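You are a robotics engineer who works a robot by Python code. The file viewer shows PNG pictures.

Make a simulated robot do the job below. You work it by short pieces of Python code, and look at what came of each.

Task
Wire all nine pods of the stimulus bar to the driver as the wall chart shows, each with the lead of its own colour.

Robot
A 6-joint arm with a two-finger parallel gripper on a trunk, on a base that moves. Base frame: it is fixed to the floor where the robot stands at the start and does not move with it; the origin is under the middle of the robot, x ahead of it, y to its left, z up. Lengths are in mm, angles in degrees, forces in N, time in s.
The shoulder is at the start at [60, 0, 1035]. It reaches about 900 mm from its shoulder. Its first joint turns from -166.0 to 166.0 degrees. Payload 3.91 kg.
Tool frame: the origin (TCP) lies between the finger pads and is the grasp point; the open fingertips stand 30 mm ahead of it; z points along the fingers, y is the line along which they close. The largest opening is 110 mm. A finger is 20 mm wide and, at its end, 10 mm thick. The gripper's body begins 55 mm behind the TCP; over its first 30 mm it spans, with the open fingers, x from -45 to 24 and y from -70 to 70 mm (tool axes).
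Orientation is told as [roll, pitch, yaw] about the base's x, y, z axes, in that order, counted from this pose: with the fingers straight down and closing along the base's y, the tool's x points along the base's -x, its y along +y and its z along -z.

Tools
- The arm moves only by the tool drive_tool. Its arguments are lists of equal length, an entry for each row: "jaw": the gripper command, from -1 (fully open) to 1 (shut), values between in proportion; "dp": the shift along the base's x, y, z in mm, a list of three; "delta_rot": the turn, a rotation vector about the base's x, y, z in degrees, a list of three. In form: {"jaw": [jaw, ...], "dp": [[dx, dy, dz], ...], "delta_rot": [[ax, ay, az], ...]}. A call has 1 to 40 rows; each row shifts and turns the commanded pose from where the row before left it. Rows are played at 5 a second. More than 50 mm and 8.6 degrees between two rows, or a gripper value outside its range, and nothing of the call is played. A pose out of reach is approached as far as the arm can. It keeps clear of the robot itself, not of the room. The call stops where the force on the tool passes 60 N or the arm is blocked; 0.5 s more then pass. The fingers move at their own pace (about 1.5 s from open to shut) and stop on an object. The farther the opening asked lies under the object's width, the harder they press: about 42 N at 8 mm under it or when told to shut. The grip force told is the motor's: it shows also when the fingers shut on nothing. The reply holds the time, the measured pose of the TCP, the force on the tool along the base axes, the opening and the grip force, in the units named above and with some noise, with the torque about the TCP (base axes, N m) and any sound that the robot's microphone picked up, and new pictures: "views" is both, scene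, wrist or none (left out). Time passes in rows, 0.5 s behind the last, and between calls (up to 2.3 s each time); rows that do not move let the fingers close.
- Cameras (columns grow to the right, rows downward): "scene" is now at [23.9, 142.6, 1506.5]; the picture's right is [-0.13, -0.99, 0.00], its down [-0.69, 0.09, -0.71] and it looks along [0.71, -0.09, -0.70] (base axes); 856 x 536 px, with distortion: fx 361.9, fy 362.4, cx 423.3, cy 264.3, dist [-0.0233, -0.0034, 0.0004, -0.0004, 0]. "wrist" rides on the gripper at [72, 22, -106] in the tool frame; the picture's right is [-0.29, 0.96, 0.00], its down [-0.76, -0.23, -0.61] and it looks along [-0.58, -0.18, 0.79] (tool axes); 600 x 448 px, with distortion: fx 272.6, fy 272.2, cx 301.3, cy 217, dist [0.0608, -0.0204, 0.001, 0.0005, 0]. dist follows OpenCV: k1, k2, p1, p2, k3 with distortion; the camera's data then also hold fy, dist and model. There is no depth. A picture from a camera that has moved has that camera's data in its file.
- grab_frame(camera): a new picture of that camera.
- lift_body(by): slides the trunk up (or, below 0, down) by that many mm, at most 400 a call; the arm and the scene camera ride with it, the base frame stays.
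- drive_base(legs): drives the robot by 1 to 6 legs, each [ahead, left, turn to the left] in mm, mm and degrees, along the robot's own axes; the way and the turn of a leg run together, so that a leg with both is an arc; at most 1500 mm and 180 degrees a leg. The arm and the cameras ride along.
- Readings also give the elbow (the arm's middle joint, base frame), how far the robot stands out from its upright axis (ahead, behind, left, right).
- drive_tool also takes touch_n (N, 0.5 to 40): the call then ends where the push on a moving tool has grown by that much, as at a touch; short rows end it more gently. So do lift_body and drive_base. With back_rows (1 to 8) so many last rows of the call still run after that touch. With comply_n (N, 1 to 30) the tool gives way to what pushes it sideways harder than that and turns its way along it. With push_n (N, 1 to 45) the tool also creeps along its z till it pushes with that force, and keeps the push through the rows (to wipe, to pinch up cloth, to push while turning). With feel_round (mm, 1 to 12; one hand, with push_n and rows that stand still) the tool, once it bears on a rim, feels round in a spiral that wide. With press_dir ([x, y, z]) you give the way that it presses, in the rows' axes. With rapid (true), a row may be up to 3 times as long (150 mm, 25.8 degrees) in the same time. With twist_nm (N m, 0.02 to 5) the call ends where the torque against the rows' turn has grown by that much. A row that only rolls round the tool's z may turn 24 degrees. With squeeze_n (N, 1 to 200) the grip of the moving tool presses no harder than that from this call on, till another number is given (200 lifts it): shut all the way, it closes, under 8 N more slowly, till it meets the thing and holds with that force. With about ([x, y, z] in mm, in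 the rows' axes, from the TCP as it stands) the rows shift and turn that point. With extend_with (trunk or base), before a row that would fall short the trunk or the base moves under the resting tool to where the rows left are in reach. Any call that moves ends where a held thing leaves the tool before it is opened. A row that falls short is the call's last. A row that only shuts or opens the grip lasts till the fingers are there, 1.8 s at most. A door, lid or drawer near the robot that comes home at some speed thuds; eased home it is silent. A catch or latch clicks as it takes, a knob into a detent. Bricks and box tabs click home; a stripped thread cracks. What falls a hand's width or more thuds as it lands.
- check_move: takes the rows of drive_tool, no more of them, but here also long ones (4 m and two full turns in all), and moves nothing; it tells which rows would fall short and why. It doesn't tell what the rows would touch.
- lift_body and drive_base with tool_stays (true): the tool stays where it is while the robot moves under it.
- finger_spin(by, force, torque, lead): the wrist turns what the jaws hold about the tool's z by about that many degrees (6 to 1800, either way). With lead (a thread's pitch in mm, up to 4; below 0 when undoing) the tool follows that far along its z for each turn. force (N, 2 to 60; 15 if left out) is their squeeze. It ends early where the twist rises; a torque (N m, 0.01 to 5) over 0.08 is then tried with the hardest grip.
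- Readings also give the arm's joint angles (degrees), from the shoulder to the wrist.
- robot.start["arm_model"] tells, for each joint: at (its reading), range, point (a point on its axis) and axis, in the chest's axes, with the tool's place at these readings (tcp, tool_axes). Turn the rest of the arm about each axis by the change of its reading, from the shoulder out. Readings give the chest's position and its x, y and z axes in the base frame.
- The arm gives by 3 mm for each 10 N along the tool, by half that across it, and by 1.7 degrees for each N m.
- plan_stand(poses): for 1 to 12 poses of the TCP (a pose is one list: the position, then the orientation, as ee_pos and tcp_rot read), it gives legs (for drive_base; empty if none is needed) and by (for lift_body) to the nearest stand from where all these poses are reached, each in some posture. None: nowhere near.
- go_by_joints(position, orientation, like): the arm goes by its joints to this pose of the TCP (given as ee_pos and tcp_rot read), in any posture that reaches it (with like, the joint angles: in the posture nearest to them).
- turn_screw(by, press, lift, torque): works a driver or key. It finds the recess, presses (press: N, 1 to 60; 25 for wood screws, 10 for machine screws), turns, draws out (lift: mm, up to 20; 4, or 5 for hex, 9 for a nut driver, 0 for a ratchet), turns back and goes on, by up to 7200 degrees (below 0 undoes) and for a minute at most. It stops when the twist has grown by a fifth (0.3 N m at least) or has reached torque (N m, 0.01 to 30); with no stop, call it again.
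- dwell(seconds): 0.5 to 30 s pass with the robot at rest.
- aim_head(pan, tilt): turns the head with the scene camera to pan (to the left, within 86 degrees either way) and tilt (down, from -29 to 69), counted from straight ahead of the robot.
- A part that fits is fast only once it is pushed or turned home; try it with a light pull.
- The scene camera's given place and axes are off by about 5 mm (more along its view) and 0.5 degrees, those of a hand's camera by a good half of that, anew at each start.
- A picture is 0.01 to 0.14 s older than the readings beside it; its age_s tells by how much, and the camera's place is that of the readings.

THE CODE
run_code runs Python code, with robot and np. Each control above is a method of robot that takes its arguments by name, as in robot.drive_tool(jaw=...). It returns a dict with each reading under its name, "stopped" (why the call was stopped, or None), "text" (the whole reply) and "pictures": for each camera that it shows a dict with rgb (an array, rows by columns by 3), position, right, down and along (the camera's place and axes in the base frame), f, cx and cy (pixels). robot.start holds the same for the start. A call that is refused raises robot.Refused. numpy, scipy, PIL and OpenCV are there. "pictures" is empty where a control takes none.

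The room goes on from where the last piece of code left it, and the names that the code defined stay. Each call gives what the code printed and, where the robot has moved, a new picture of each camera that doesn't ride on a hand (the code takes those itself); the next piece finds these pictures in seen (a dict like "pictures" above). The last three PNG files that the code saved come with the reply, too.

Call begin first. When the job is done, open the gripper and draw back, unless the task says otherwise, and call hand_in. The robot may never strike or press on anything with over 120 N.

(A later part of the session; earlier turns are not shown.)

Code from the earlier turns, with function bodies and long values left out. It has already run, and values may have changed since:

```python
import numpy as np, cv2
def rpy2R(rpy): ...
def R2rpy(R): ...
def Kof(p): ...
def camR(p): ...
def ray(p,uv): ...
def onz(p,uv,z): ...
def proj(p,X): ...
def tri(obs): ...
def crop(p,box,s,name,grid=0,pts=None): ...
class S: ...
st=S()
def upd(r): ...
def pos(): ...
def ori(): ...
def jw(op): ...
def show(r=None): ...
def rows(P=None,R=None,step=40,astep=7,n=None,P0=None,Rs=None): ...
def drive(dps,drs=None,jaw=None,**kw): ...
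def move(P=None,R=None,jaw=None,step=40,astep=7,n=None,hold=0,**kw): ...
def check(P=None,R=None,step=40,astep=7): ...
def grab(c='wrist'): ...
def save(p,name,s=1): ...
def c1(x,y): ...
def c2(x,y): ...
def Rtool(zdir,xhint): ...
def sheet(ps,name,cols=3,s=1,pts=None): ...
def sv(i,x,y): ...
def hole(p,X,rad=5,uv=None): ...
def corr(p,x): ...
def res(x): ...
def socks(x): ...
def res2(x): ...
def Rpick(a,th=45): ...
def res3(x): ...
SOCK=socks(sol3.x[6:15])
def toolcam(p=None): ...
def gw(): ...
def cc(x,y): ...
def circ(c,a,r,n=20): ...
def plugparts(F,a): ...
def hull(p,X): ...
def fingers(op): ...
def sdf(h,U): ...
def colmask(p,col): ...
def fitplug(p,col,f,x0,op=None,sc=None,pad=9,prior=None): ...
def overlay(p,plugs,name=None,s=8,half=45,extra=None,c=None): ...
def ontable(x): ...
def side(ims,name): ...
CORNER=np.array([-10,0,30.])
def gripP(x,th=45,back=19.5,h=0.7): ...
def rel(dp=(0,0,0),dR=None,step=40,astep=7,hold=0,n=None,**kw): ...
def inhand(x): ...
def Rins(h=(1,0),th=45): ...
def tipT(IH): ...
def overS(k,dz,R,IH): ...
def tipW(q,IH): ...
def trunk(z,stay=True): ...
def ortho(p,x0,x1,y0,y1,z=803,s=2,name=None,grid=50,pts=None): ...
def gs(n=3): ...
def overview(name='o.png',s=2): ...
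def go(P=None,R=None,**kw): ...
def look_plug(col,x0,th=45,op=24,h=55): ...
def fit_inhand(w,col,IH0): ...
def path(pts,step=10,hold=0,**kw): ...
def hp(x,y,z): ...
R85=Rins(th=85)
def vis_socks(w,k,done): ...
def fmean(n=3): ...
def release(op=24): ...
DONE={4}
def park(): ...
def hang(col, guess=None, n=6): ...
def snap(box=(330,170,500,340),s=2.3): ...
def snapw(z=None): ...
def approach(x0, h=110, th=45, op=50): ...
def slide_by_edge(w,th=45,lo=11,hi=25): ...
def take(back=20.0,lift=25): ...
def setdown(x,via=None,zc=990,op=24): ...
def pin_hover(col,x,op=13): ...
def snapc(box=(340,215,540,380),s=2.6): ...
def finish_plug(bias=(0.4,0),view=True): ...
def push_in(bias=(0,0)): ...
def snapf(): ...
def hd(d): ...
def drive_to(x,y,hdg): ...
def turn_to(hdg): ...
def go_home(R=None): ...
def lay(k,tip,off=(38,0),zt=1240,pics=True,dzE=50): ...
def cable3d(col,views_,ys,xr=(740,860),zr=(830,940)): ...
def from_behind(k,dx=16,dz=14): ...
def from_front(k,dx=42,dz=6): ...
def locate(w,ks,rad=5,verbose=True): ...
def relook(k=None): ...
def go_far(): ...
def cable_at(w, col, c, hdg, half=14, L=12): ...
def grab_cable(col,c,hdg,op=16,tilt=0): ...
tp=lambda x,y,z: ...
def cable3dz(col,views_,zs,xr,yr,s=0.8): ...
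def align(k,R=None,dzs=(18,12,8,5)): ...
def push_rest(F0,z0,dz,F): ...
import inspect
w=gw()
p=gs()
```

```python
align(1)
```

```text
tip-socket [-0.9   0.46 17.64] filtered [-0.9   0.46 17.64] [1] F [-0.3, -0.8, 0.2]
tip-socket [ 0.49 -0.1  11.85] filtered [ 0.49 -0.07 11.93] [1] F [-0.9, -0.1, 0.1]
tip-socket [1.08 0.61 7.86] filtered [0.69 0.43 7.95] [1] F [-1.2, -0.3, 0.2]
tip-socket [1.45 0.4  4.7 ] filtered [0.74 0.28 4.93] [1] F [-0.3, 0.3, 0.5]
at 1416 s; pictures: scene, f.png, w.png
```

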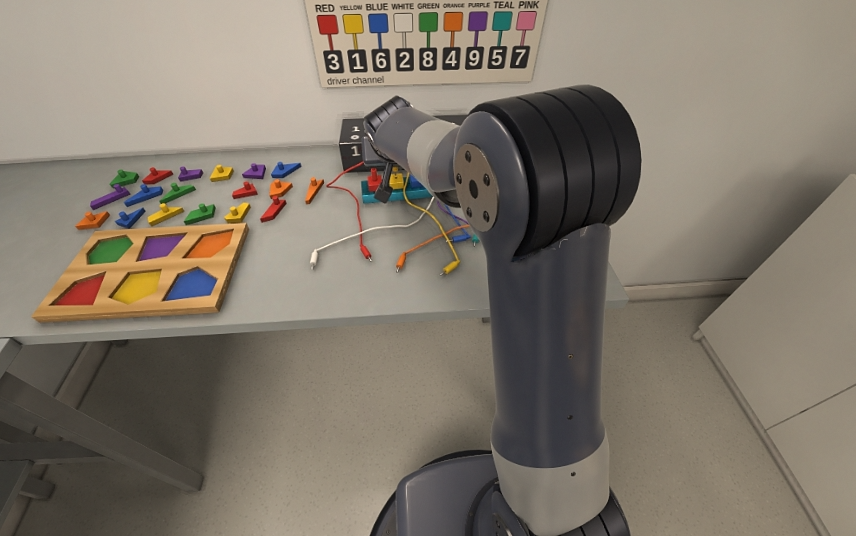

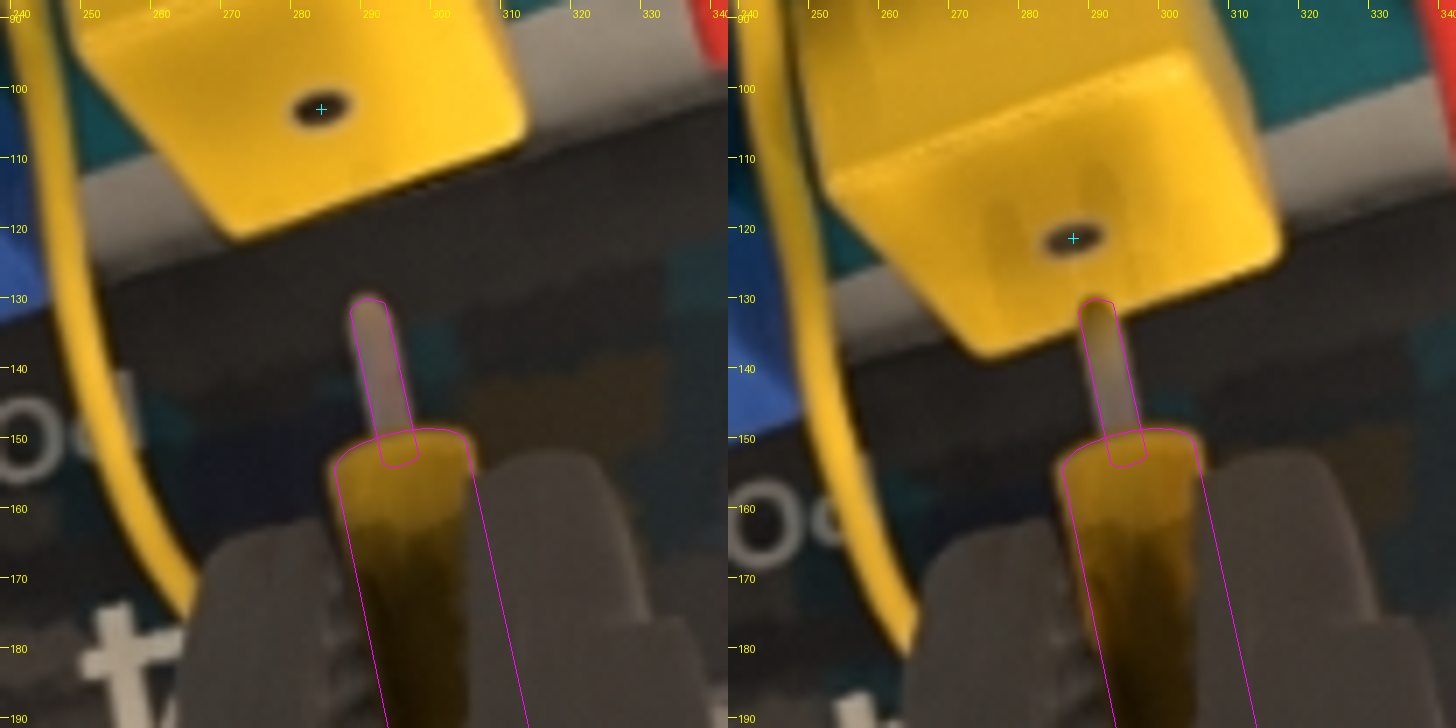

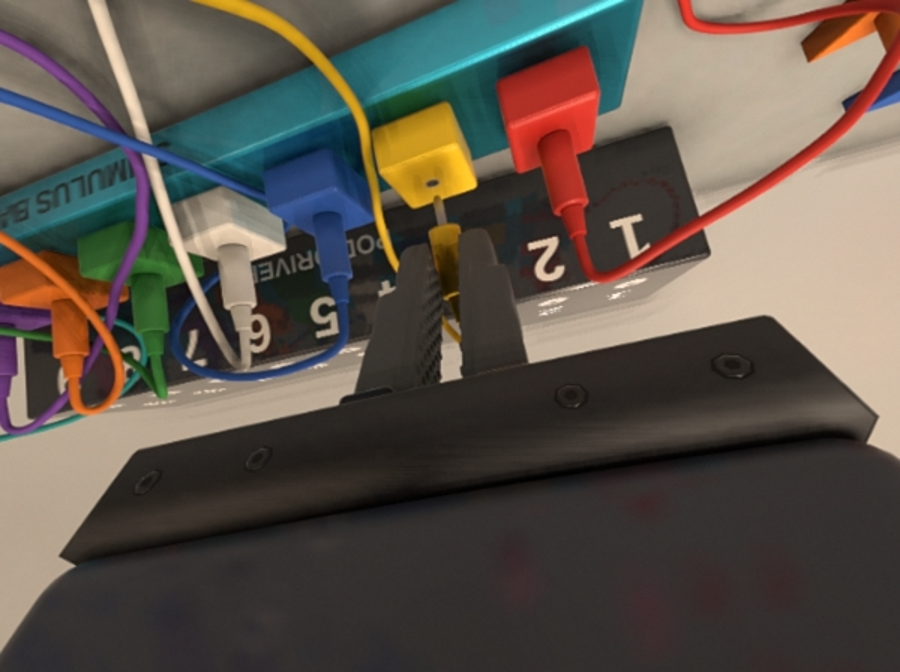

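```python
finish_plug(bias=(0.5,0)); print(DONE)
```

```text
cmd -4 z -4.7 [ 0.86 -1.08  1.55]
 cmd -6 z -5.3 [ 1.35 -0.4   3.48]
 cmd -8 z -7.2 [ 1.54 -0.1   2.27]
 cmd -10 z -8.5 [-0.86  0.03  4.94]
 cmd -13 z -10.3 [-1.09  0.07  8.09]
 cmd -16 z -12.4 [-1.13 -0.32  9.71]
 cmd -19 z -14.5 [-1.57 -0.49  8.26]
 cmd -22 z -14.6 [-2.09 -2.61 13.3 ]
 cmd -24 z -14.7 [-1.66 -0.75 16.94]
locate [] shift [0. 0. 0.] [0. 0. 0.] res []
pressed tip [  0.23  -0.36 -14.29]
seated True
  pull -15.3 -14.4 [1.58 0.33 2.79]
  pull -14.3 -14.4 [1.42 0.54 2.18]
  pull -13.3 -14.2 [ 1.36  0.64 -2.13]
  pull -12.3 -14.2 [ 0.19  1.18 -3.5 ]
held True reseated with [0.29 0.55 3.99]
{0, 1, 2, 3, 4, 5, 6, 7, 8}
at 1452 s; pictures: scene, g.png, w.png, o.png
```

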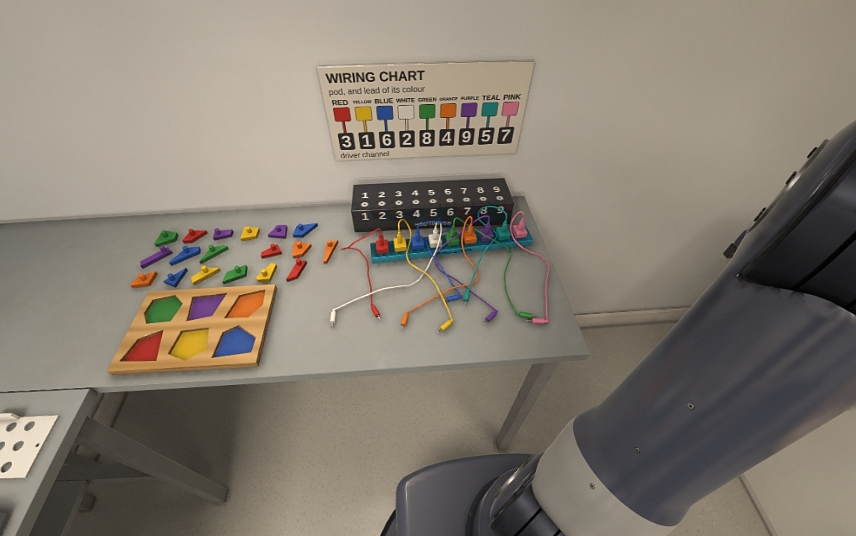

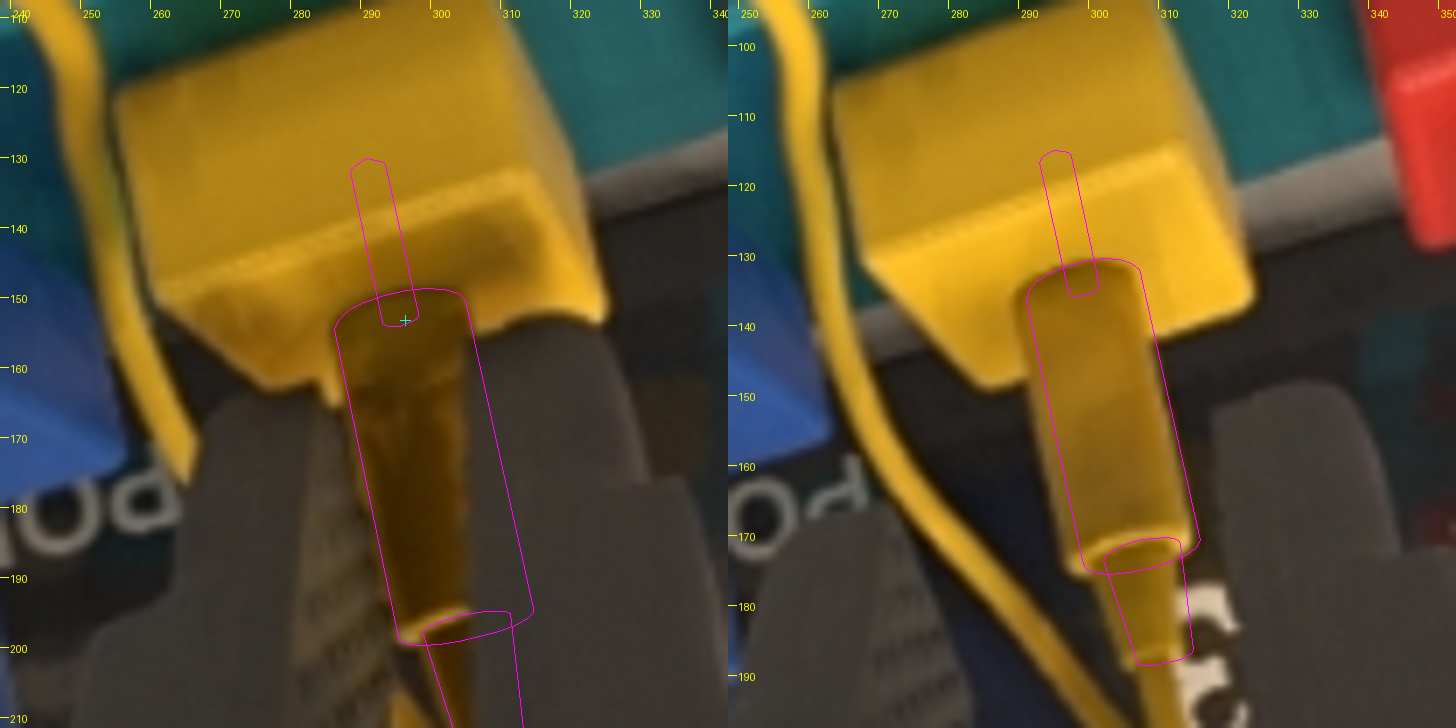

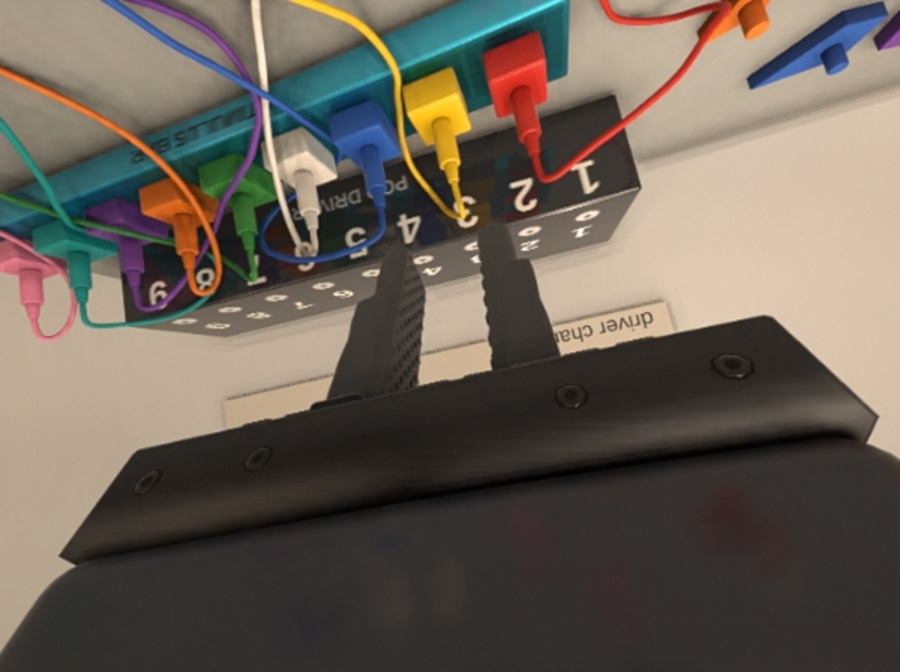

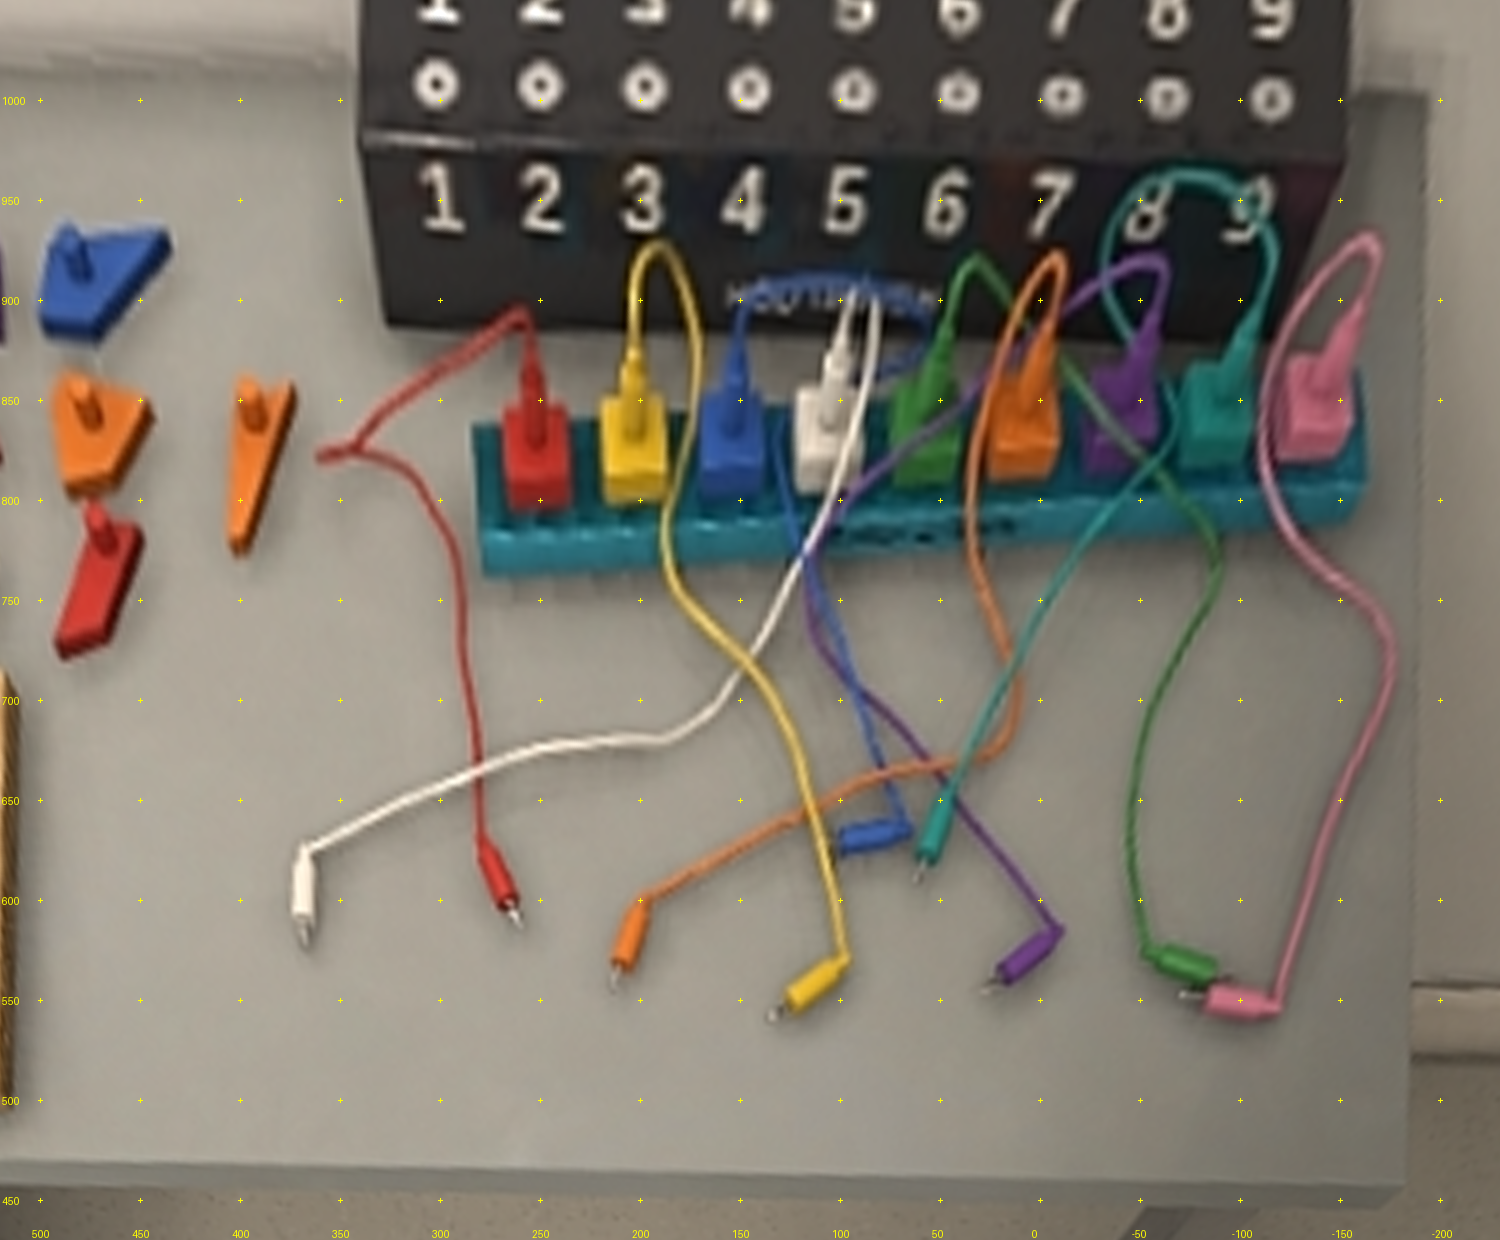

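```python
x0=[546,124,128]
approach(x0,h=100); look_plug('yellow',x0,op=22)
for k in (9,13,17):
    print(k,check(overS(k,-20,Rins(),[20,5.4,0,0.1]),Rins())[:150])
```

```text
t 1458.0 pos [565.2, 98.1, 929.8] rot [-0.4, 44.7, -52.1] F [0.0, -0.1, 0.3] T [0.02, 0.0, -0.01] op 50.2 gf 0.0 stop None q [8.2, 47.6, 0.0, 78.9, 28.8, 89.6, 33.7] []
far fit [543.23 122.9  128.24] 0.9956986185157279
near fit [542.93 122.85 127.49] 0.9969244969894867
9 every row is in reach
13 every row is in reach
17 every row is in reach
at 1460 s; pictures: scene, f.png
```

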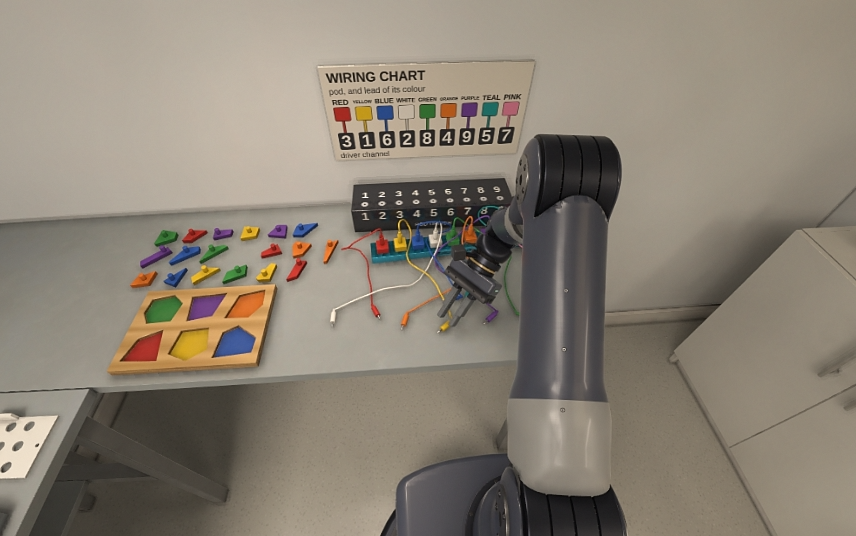

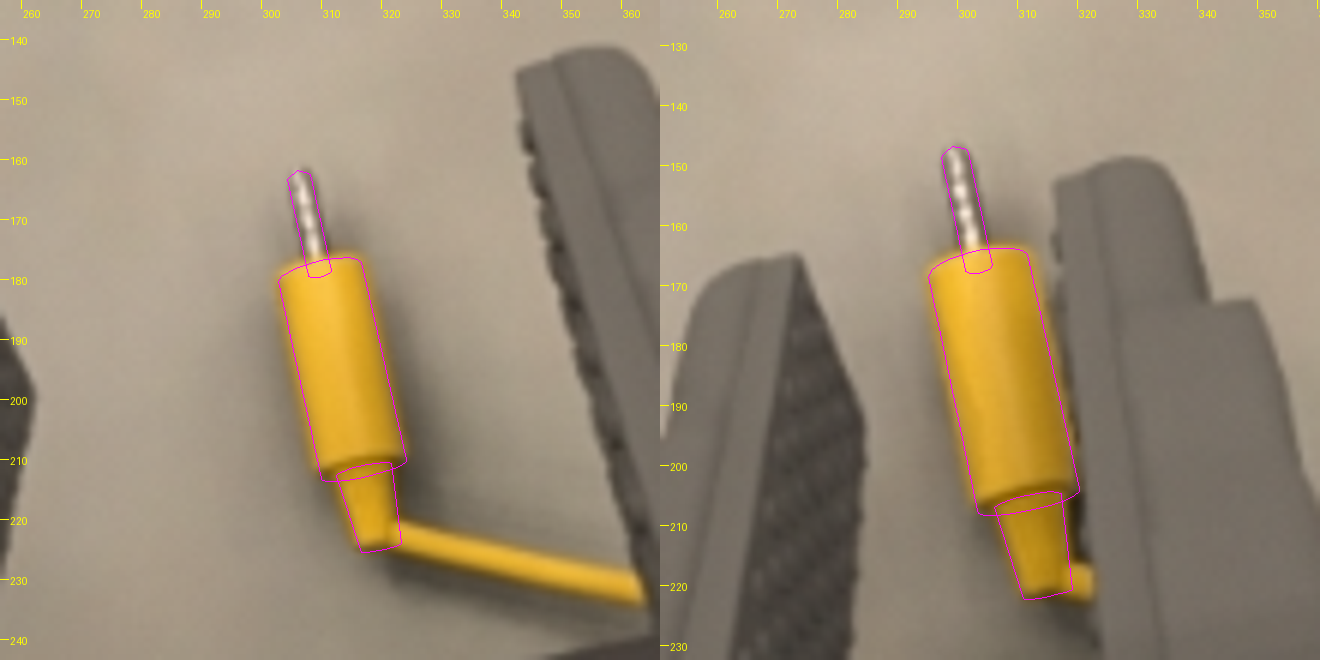

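```python
take(back=20)
```

```text
STOPPED stopped in row 12: the force on the tool changed by as much as was asked; the commanded pose now lies on the row's line, as far along as the tool got
touch True [-0.03, 0.08, 0.39] corner height 0.3 -0.8
opening 10.2 [1.4, 0.6, 2.4]
in hand [21.2  5.4  0.   0.1] op 10.2
at 1467 s; pictures: scene, g.png
```

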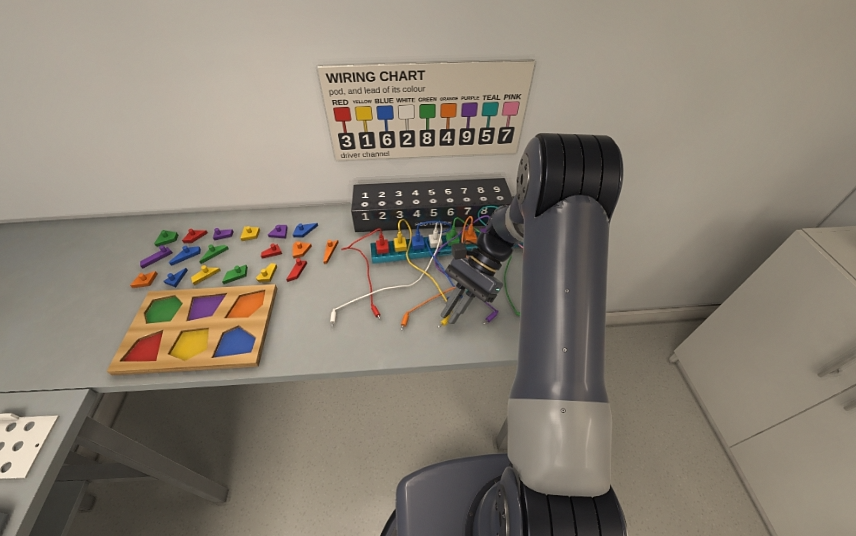

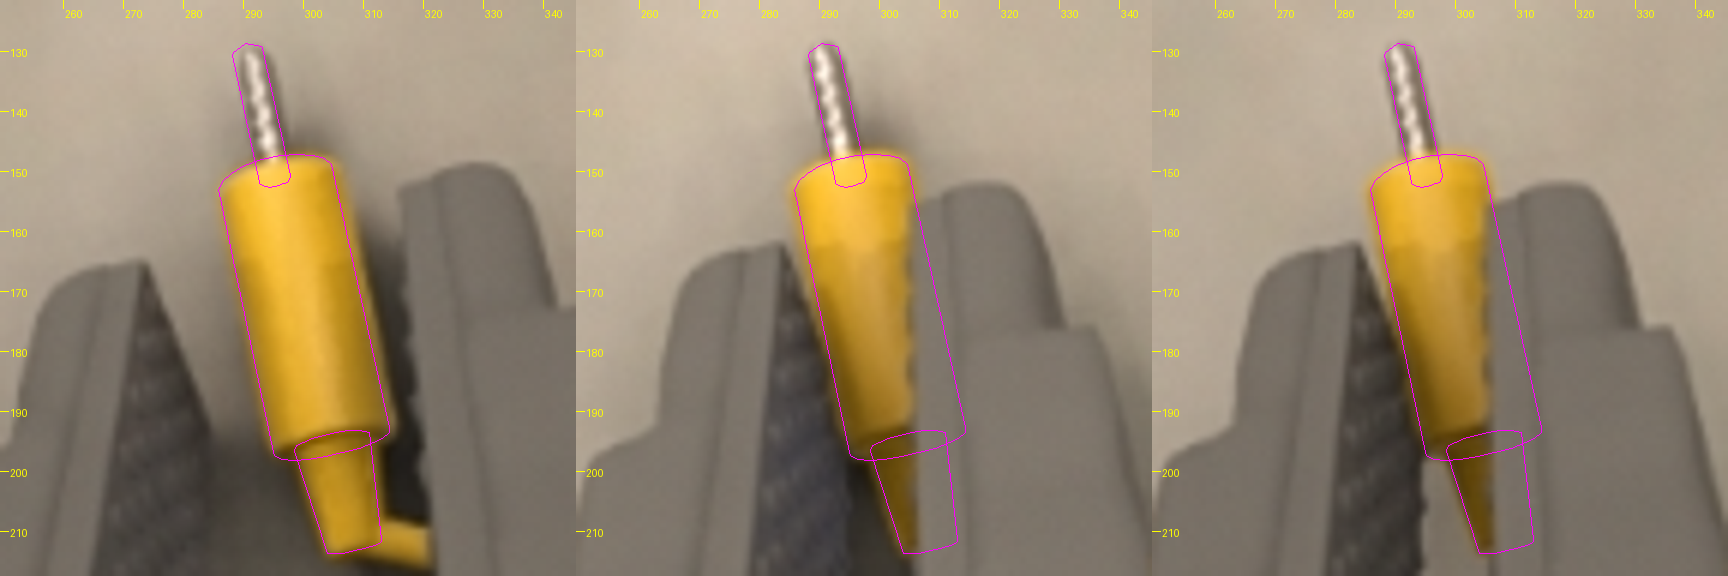

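```python
def rearT(IH): F,a=inhand(IH); return F-36*a
def byrear(X,R): return np.array(X,float)-R@rearT(st.IH)
PODK={'red':0,'yellow':1,'blue':2,'white':3,'green':4,'orange':5,'purple':6,'teal':7,'pink':8}
CH={'red':3,'yellow':1,'blue':6,'white':2,'green':8,'orange':4,'purple':9,'teal':5,'pink':7}
def snap(box=(280,60,620,360),s=2): return crop(gs(1),box,s,None)
def raise_up(H=300,pics=True):
    top=SOCK[PODK[st.col]]+[0,0,36]; X0=pos()+ori()@rearT(st.IH); a=ontable(st.plug[1])[1]
    yaw=(st.plug[1][2]-180+180)%360-180; ims=[]
    X1=np.r_[0.8*X0[:2]+0.2*top[:2],940]; R1=Rpick(a,30)
    X2=np.r_[0.5*X0[:2]+0.5*top[:2],top[2]+0.65*H]; R2=rpy2R([0,5,yaw*0.5])
    X3=top+[-10,0,H]; R3=rpy2R([0,-15,0])
    for X,R in ((X1,R1),(X2,R2),(X3,R3)):
        print(np.round(X),round(np.linalg.norm(X-top)))
        path([(byrear(X,R),R)],step=8,hold=1); ims.append(snap()); print(st.r['force'])
    side(ims,'s.png'); save(gw(),'w.png',1.5)
print(CORNER,rearT(st.IH))
raise_up()
```

```text
[-10.   0.  30.] [-16.65   0.1   15.72]
[611. 115. 940.] 207
[0.2, -0.2, 0.0]
[ 678.  147. 1073.] 231
[0.1, -1.0, 0.2]
[ 780.  200. 1178.] 300
[0.1, 0.3, 0.2]
at 1479 s; pictures: scene, w.png
```

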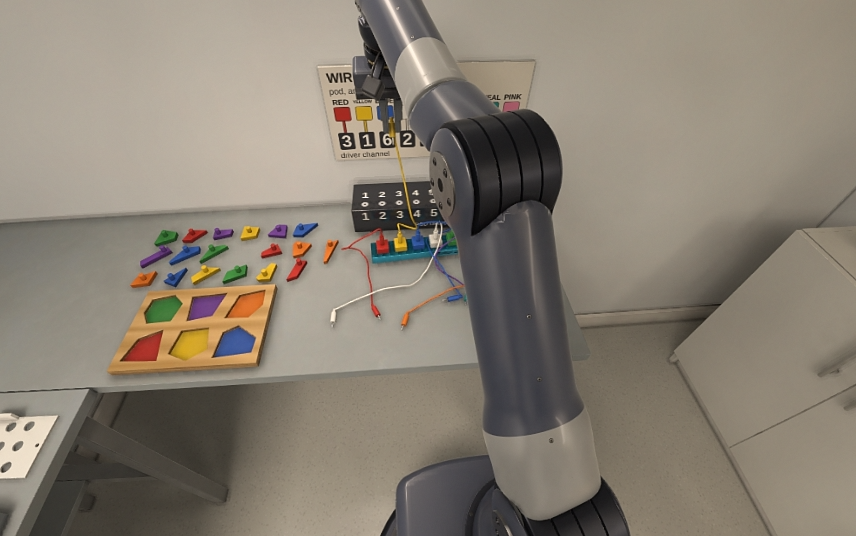

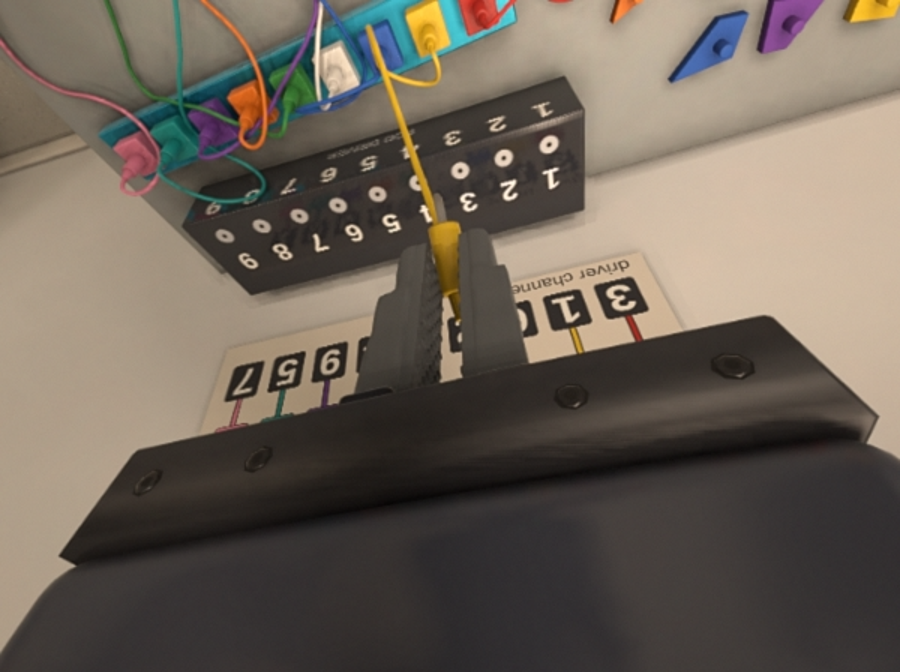

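```python
w=gw(); p=gs(); side([crop(w,(240,90,350,240),6,None),crop(p,(350,60,440,260),4.5,None)],'s.png')
```

```text
at 1479 s; pictures: s.png
```

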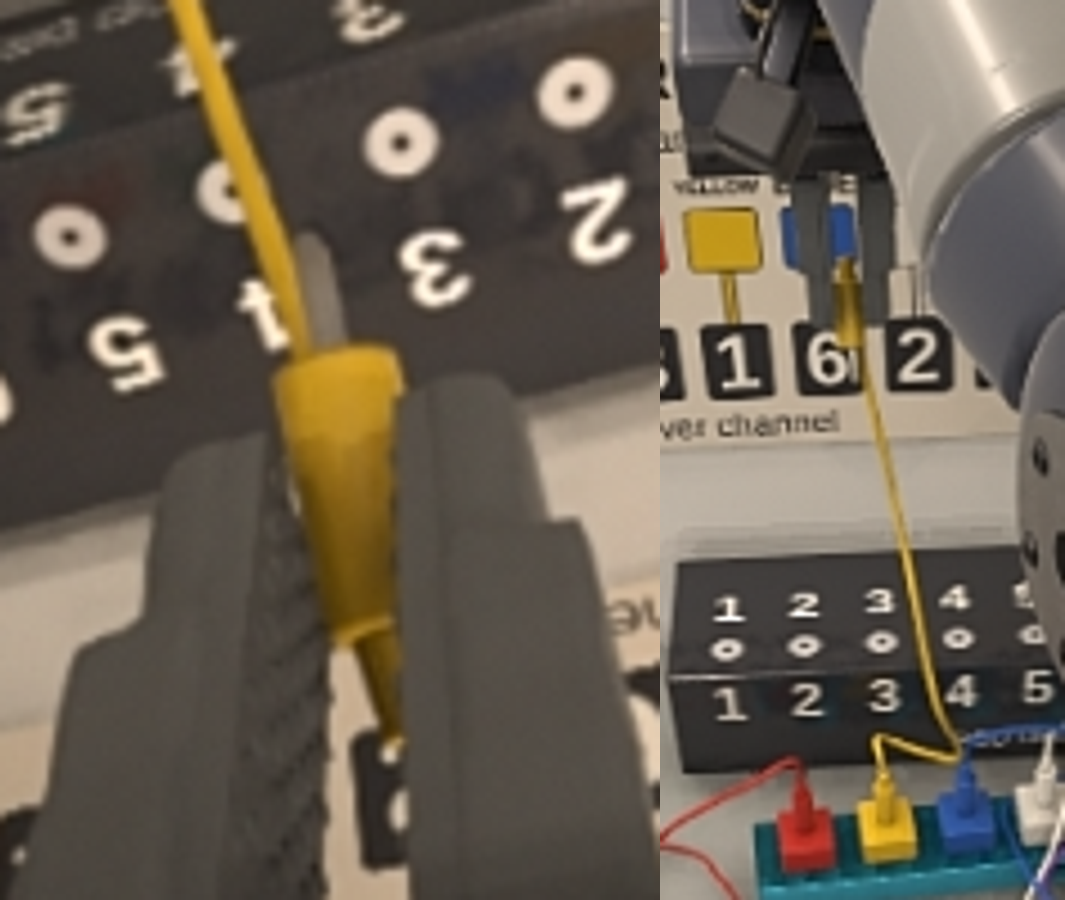

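```python
def both(wb=(170,0,430,240),sb=(320,120,560,300)): return [crop(gw(),wb,2.5,None),crop(gs(1),sb,3.3,None)]
R=Rins(hd(-20),th=68); path([(byrear([845,200,1150],R),R),(byrear([852,200,1060],R),R)],step=8,hold=1)
trunk(835); im1=both(); side(im1,'s.png')
R=Rins(hd(-25)); path([(byrear([856,205,975],R),R)],step=6,hold=2); show()
side(both(),'g.png'); save(gw(),'w.png',1.5)
```

```text
t 1489.2 pos [833.5, 214.8, 975.1] rot [0.1, -44.8, -24.9] F [-0.3, 0.6, -0.4] T [-0.01, 0.0, 0.0] op 10.2 gf 42.3 stop None q [-22.1, 50.0, 0.0, 50.2, -39.8, 52.9, 63.6] []
at 1489 s; pictures: scene, s.png, g.png, w.png
```

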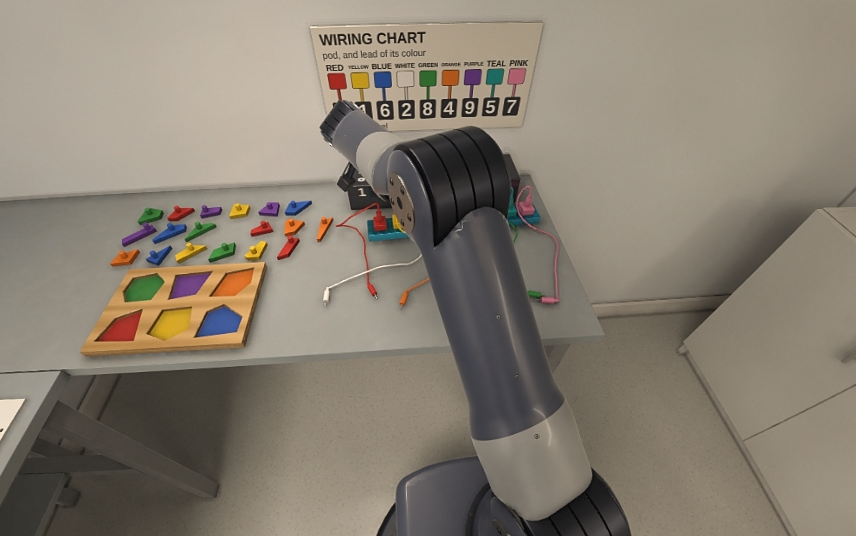

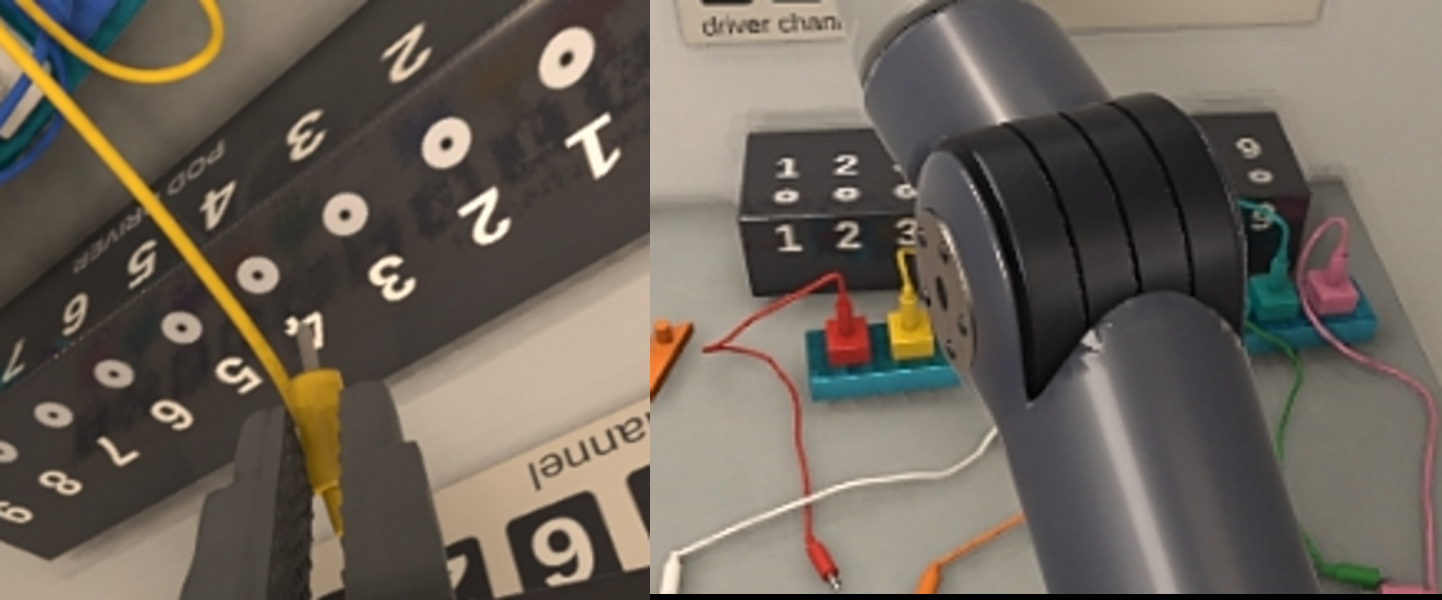

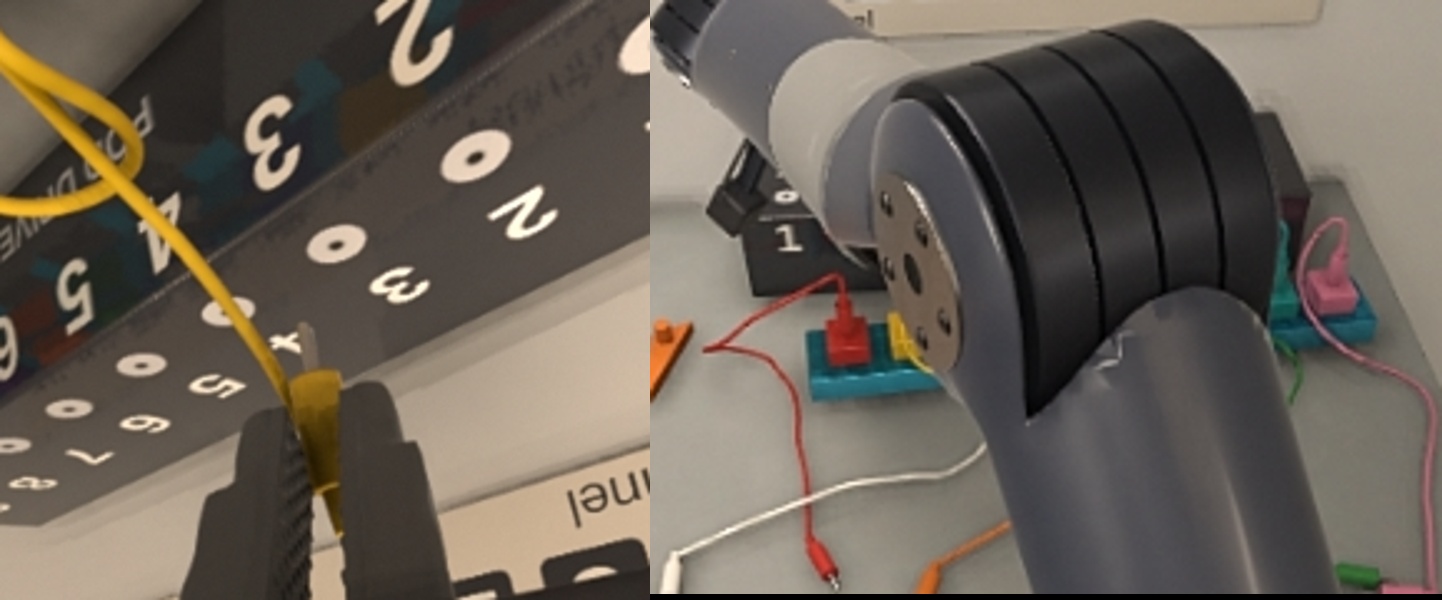

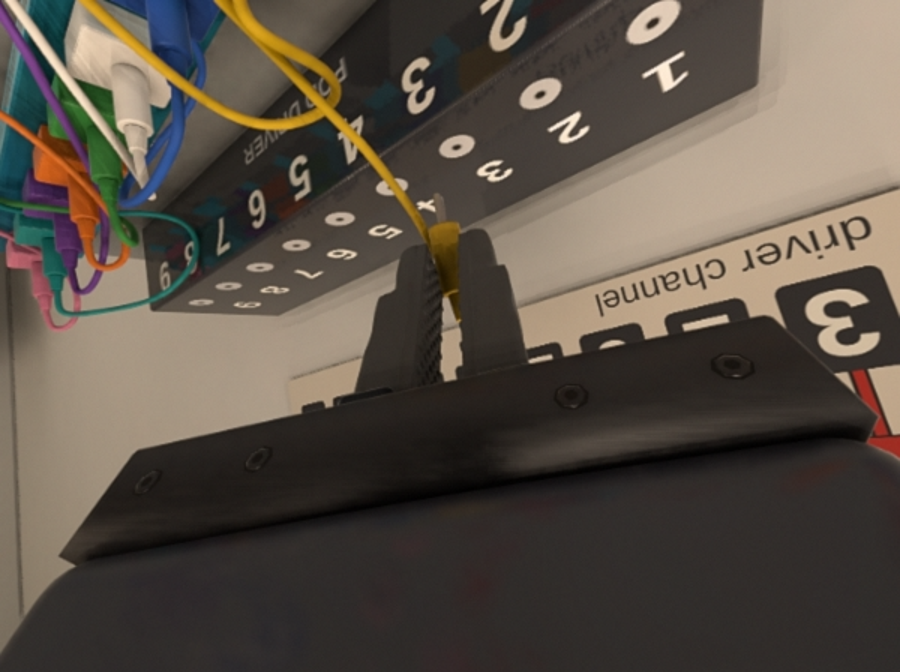

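```python
print(st.r['chest position'])
R=Rins(hd(-25)); k=9
path([(overS(k,30,R,st.IH)+[-40,-10,0],R),(overS(k,22,R,st.IH),R)],step=6,hold=3); show()
w=gw(); save(w,'w.png',1.5); print(vis_socks(w,k,DONE)); overlay(toolcam(w),[inhand(st.IH)],'f.png',s=5,half=100,extra=np.atleast_2d(proj(w,SOCK)),c=(291,140))
```

```text
[99.1, 60.2, 953.4]
t 1493.9 pos [883.0, 295.0, 949.3] rot [0.1, -45.0, -25.1] F [-0.4, 0.6, -0.9] T [0.0, 0.0, 0.03] op 10.2 gf 41.9 stop None q [-27.0, 67.6, 0.0, 21.1, -37.8, 64.7, 60.0] []
[9, 10, 11, 12, 13, 14, 15, 16, 17]
at 1494 s; pictures: scene, w.png, f.png
```

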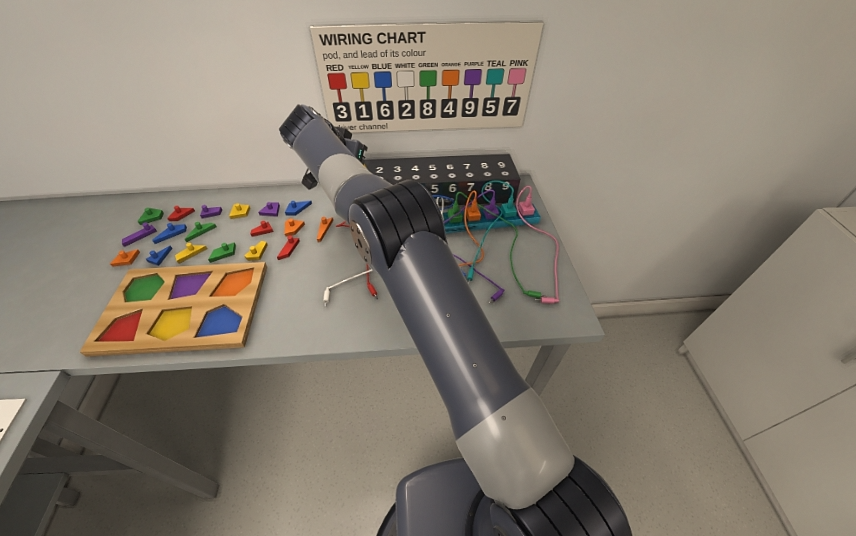

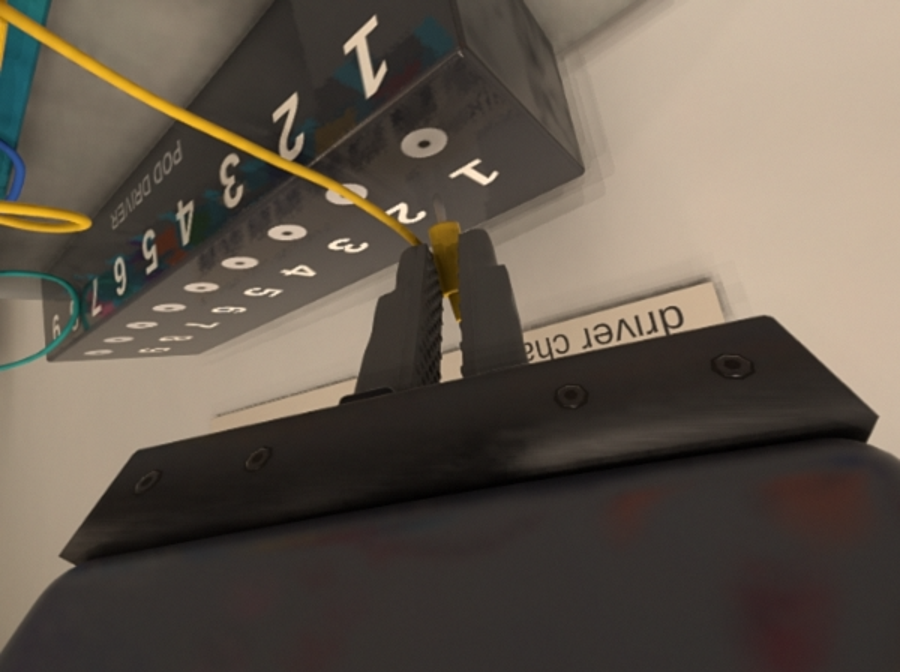

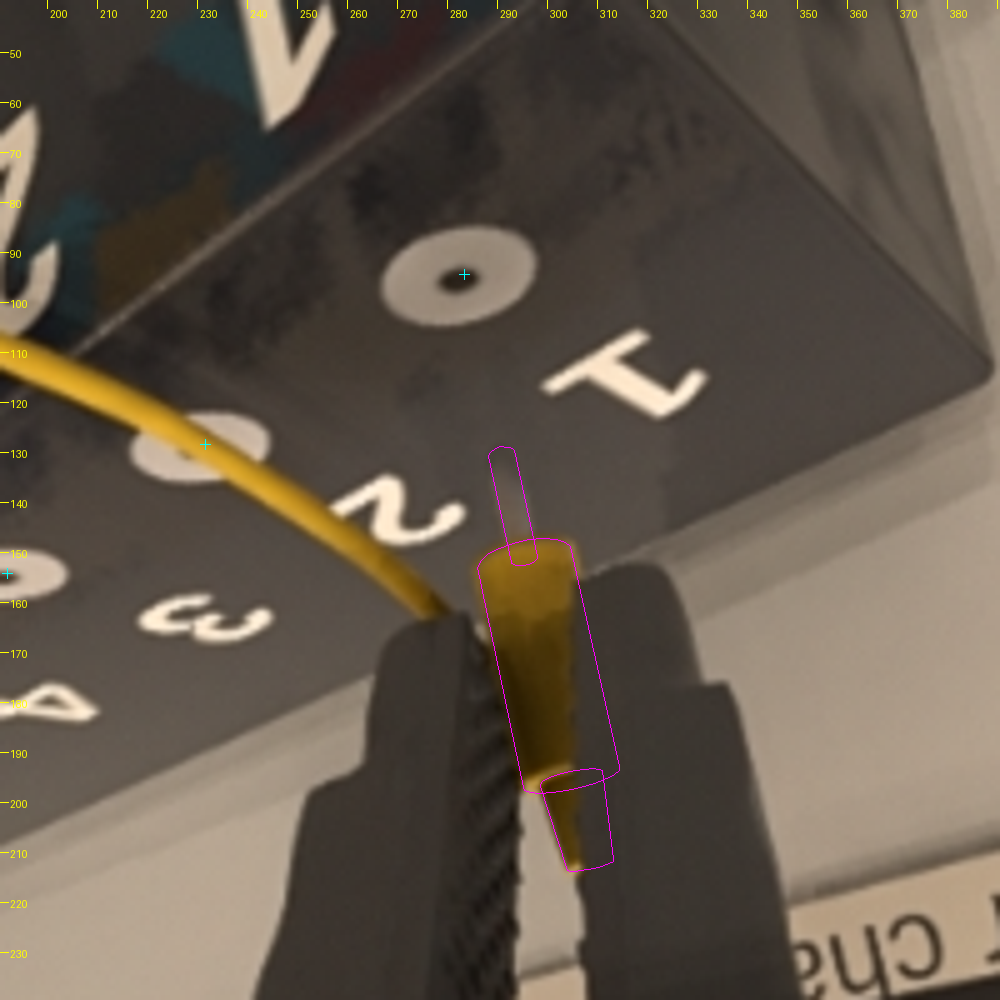

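```python
print(check(overS(9,-28,R,st.IH),R)[:200]); print({k:v for k,v in st.r.items() if 'stand' in k})
align(9,R)
```

```text
every row is in reach
{'stands out': [815.0, 296.0, 365.0, 296.0]}
tip-socket [ 0.71  1.34 18.85] filtered [ 0.71  1.34 18.85] [9, 11] F [-0.3, 0.6, 0.3]
tip-socket [ 0.03  0.21 12.4 ] filtered [ 0.27  0.15 12.2 ] [9, 10, 11] F [0.1, -0.4, -0.4]
tip-socket [ 0.95 -0.01  8.35] filtered [ 0.65 -0.01  8.12] [9, 10, 11] F [0.5, -0.2, -0.6]
tip-socket [0.24 0.06 5.28] filtered [0.43 0.04 5.07] [9, 10, 11] F [-0.3, 0.2, -0.9]
at 1498 s; pictures: scene, f.png, w.png
```

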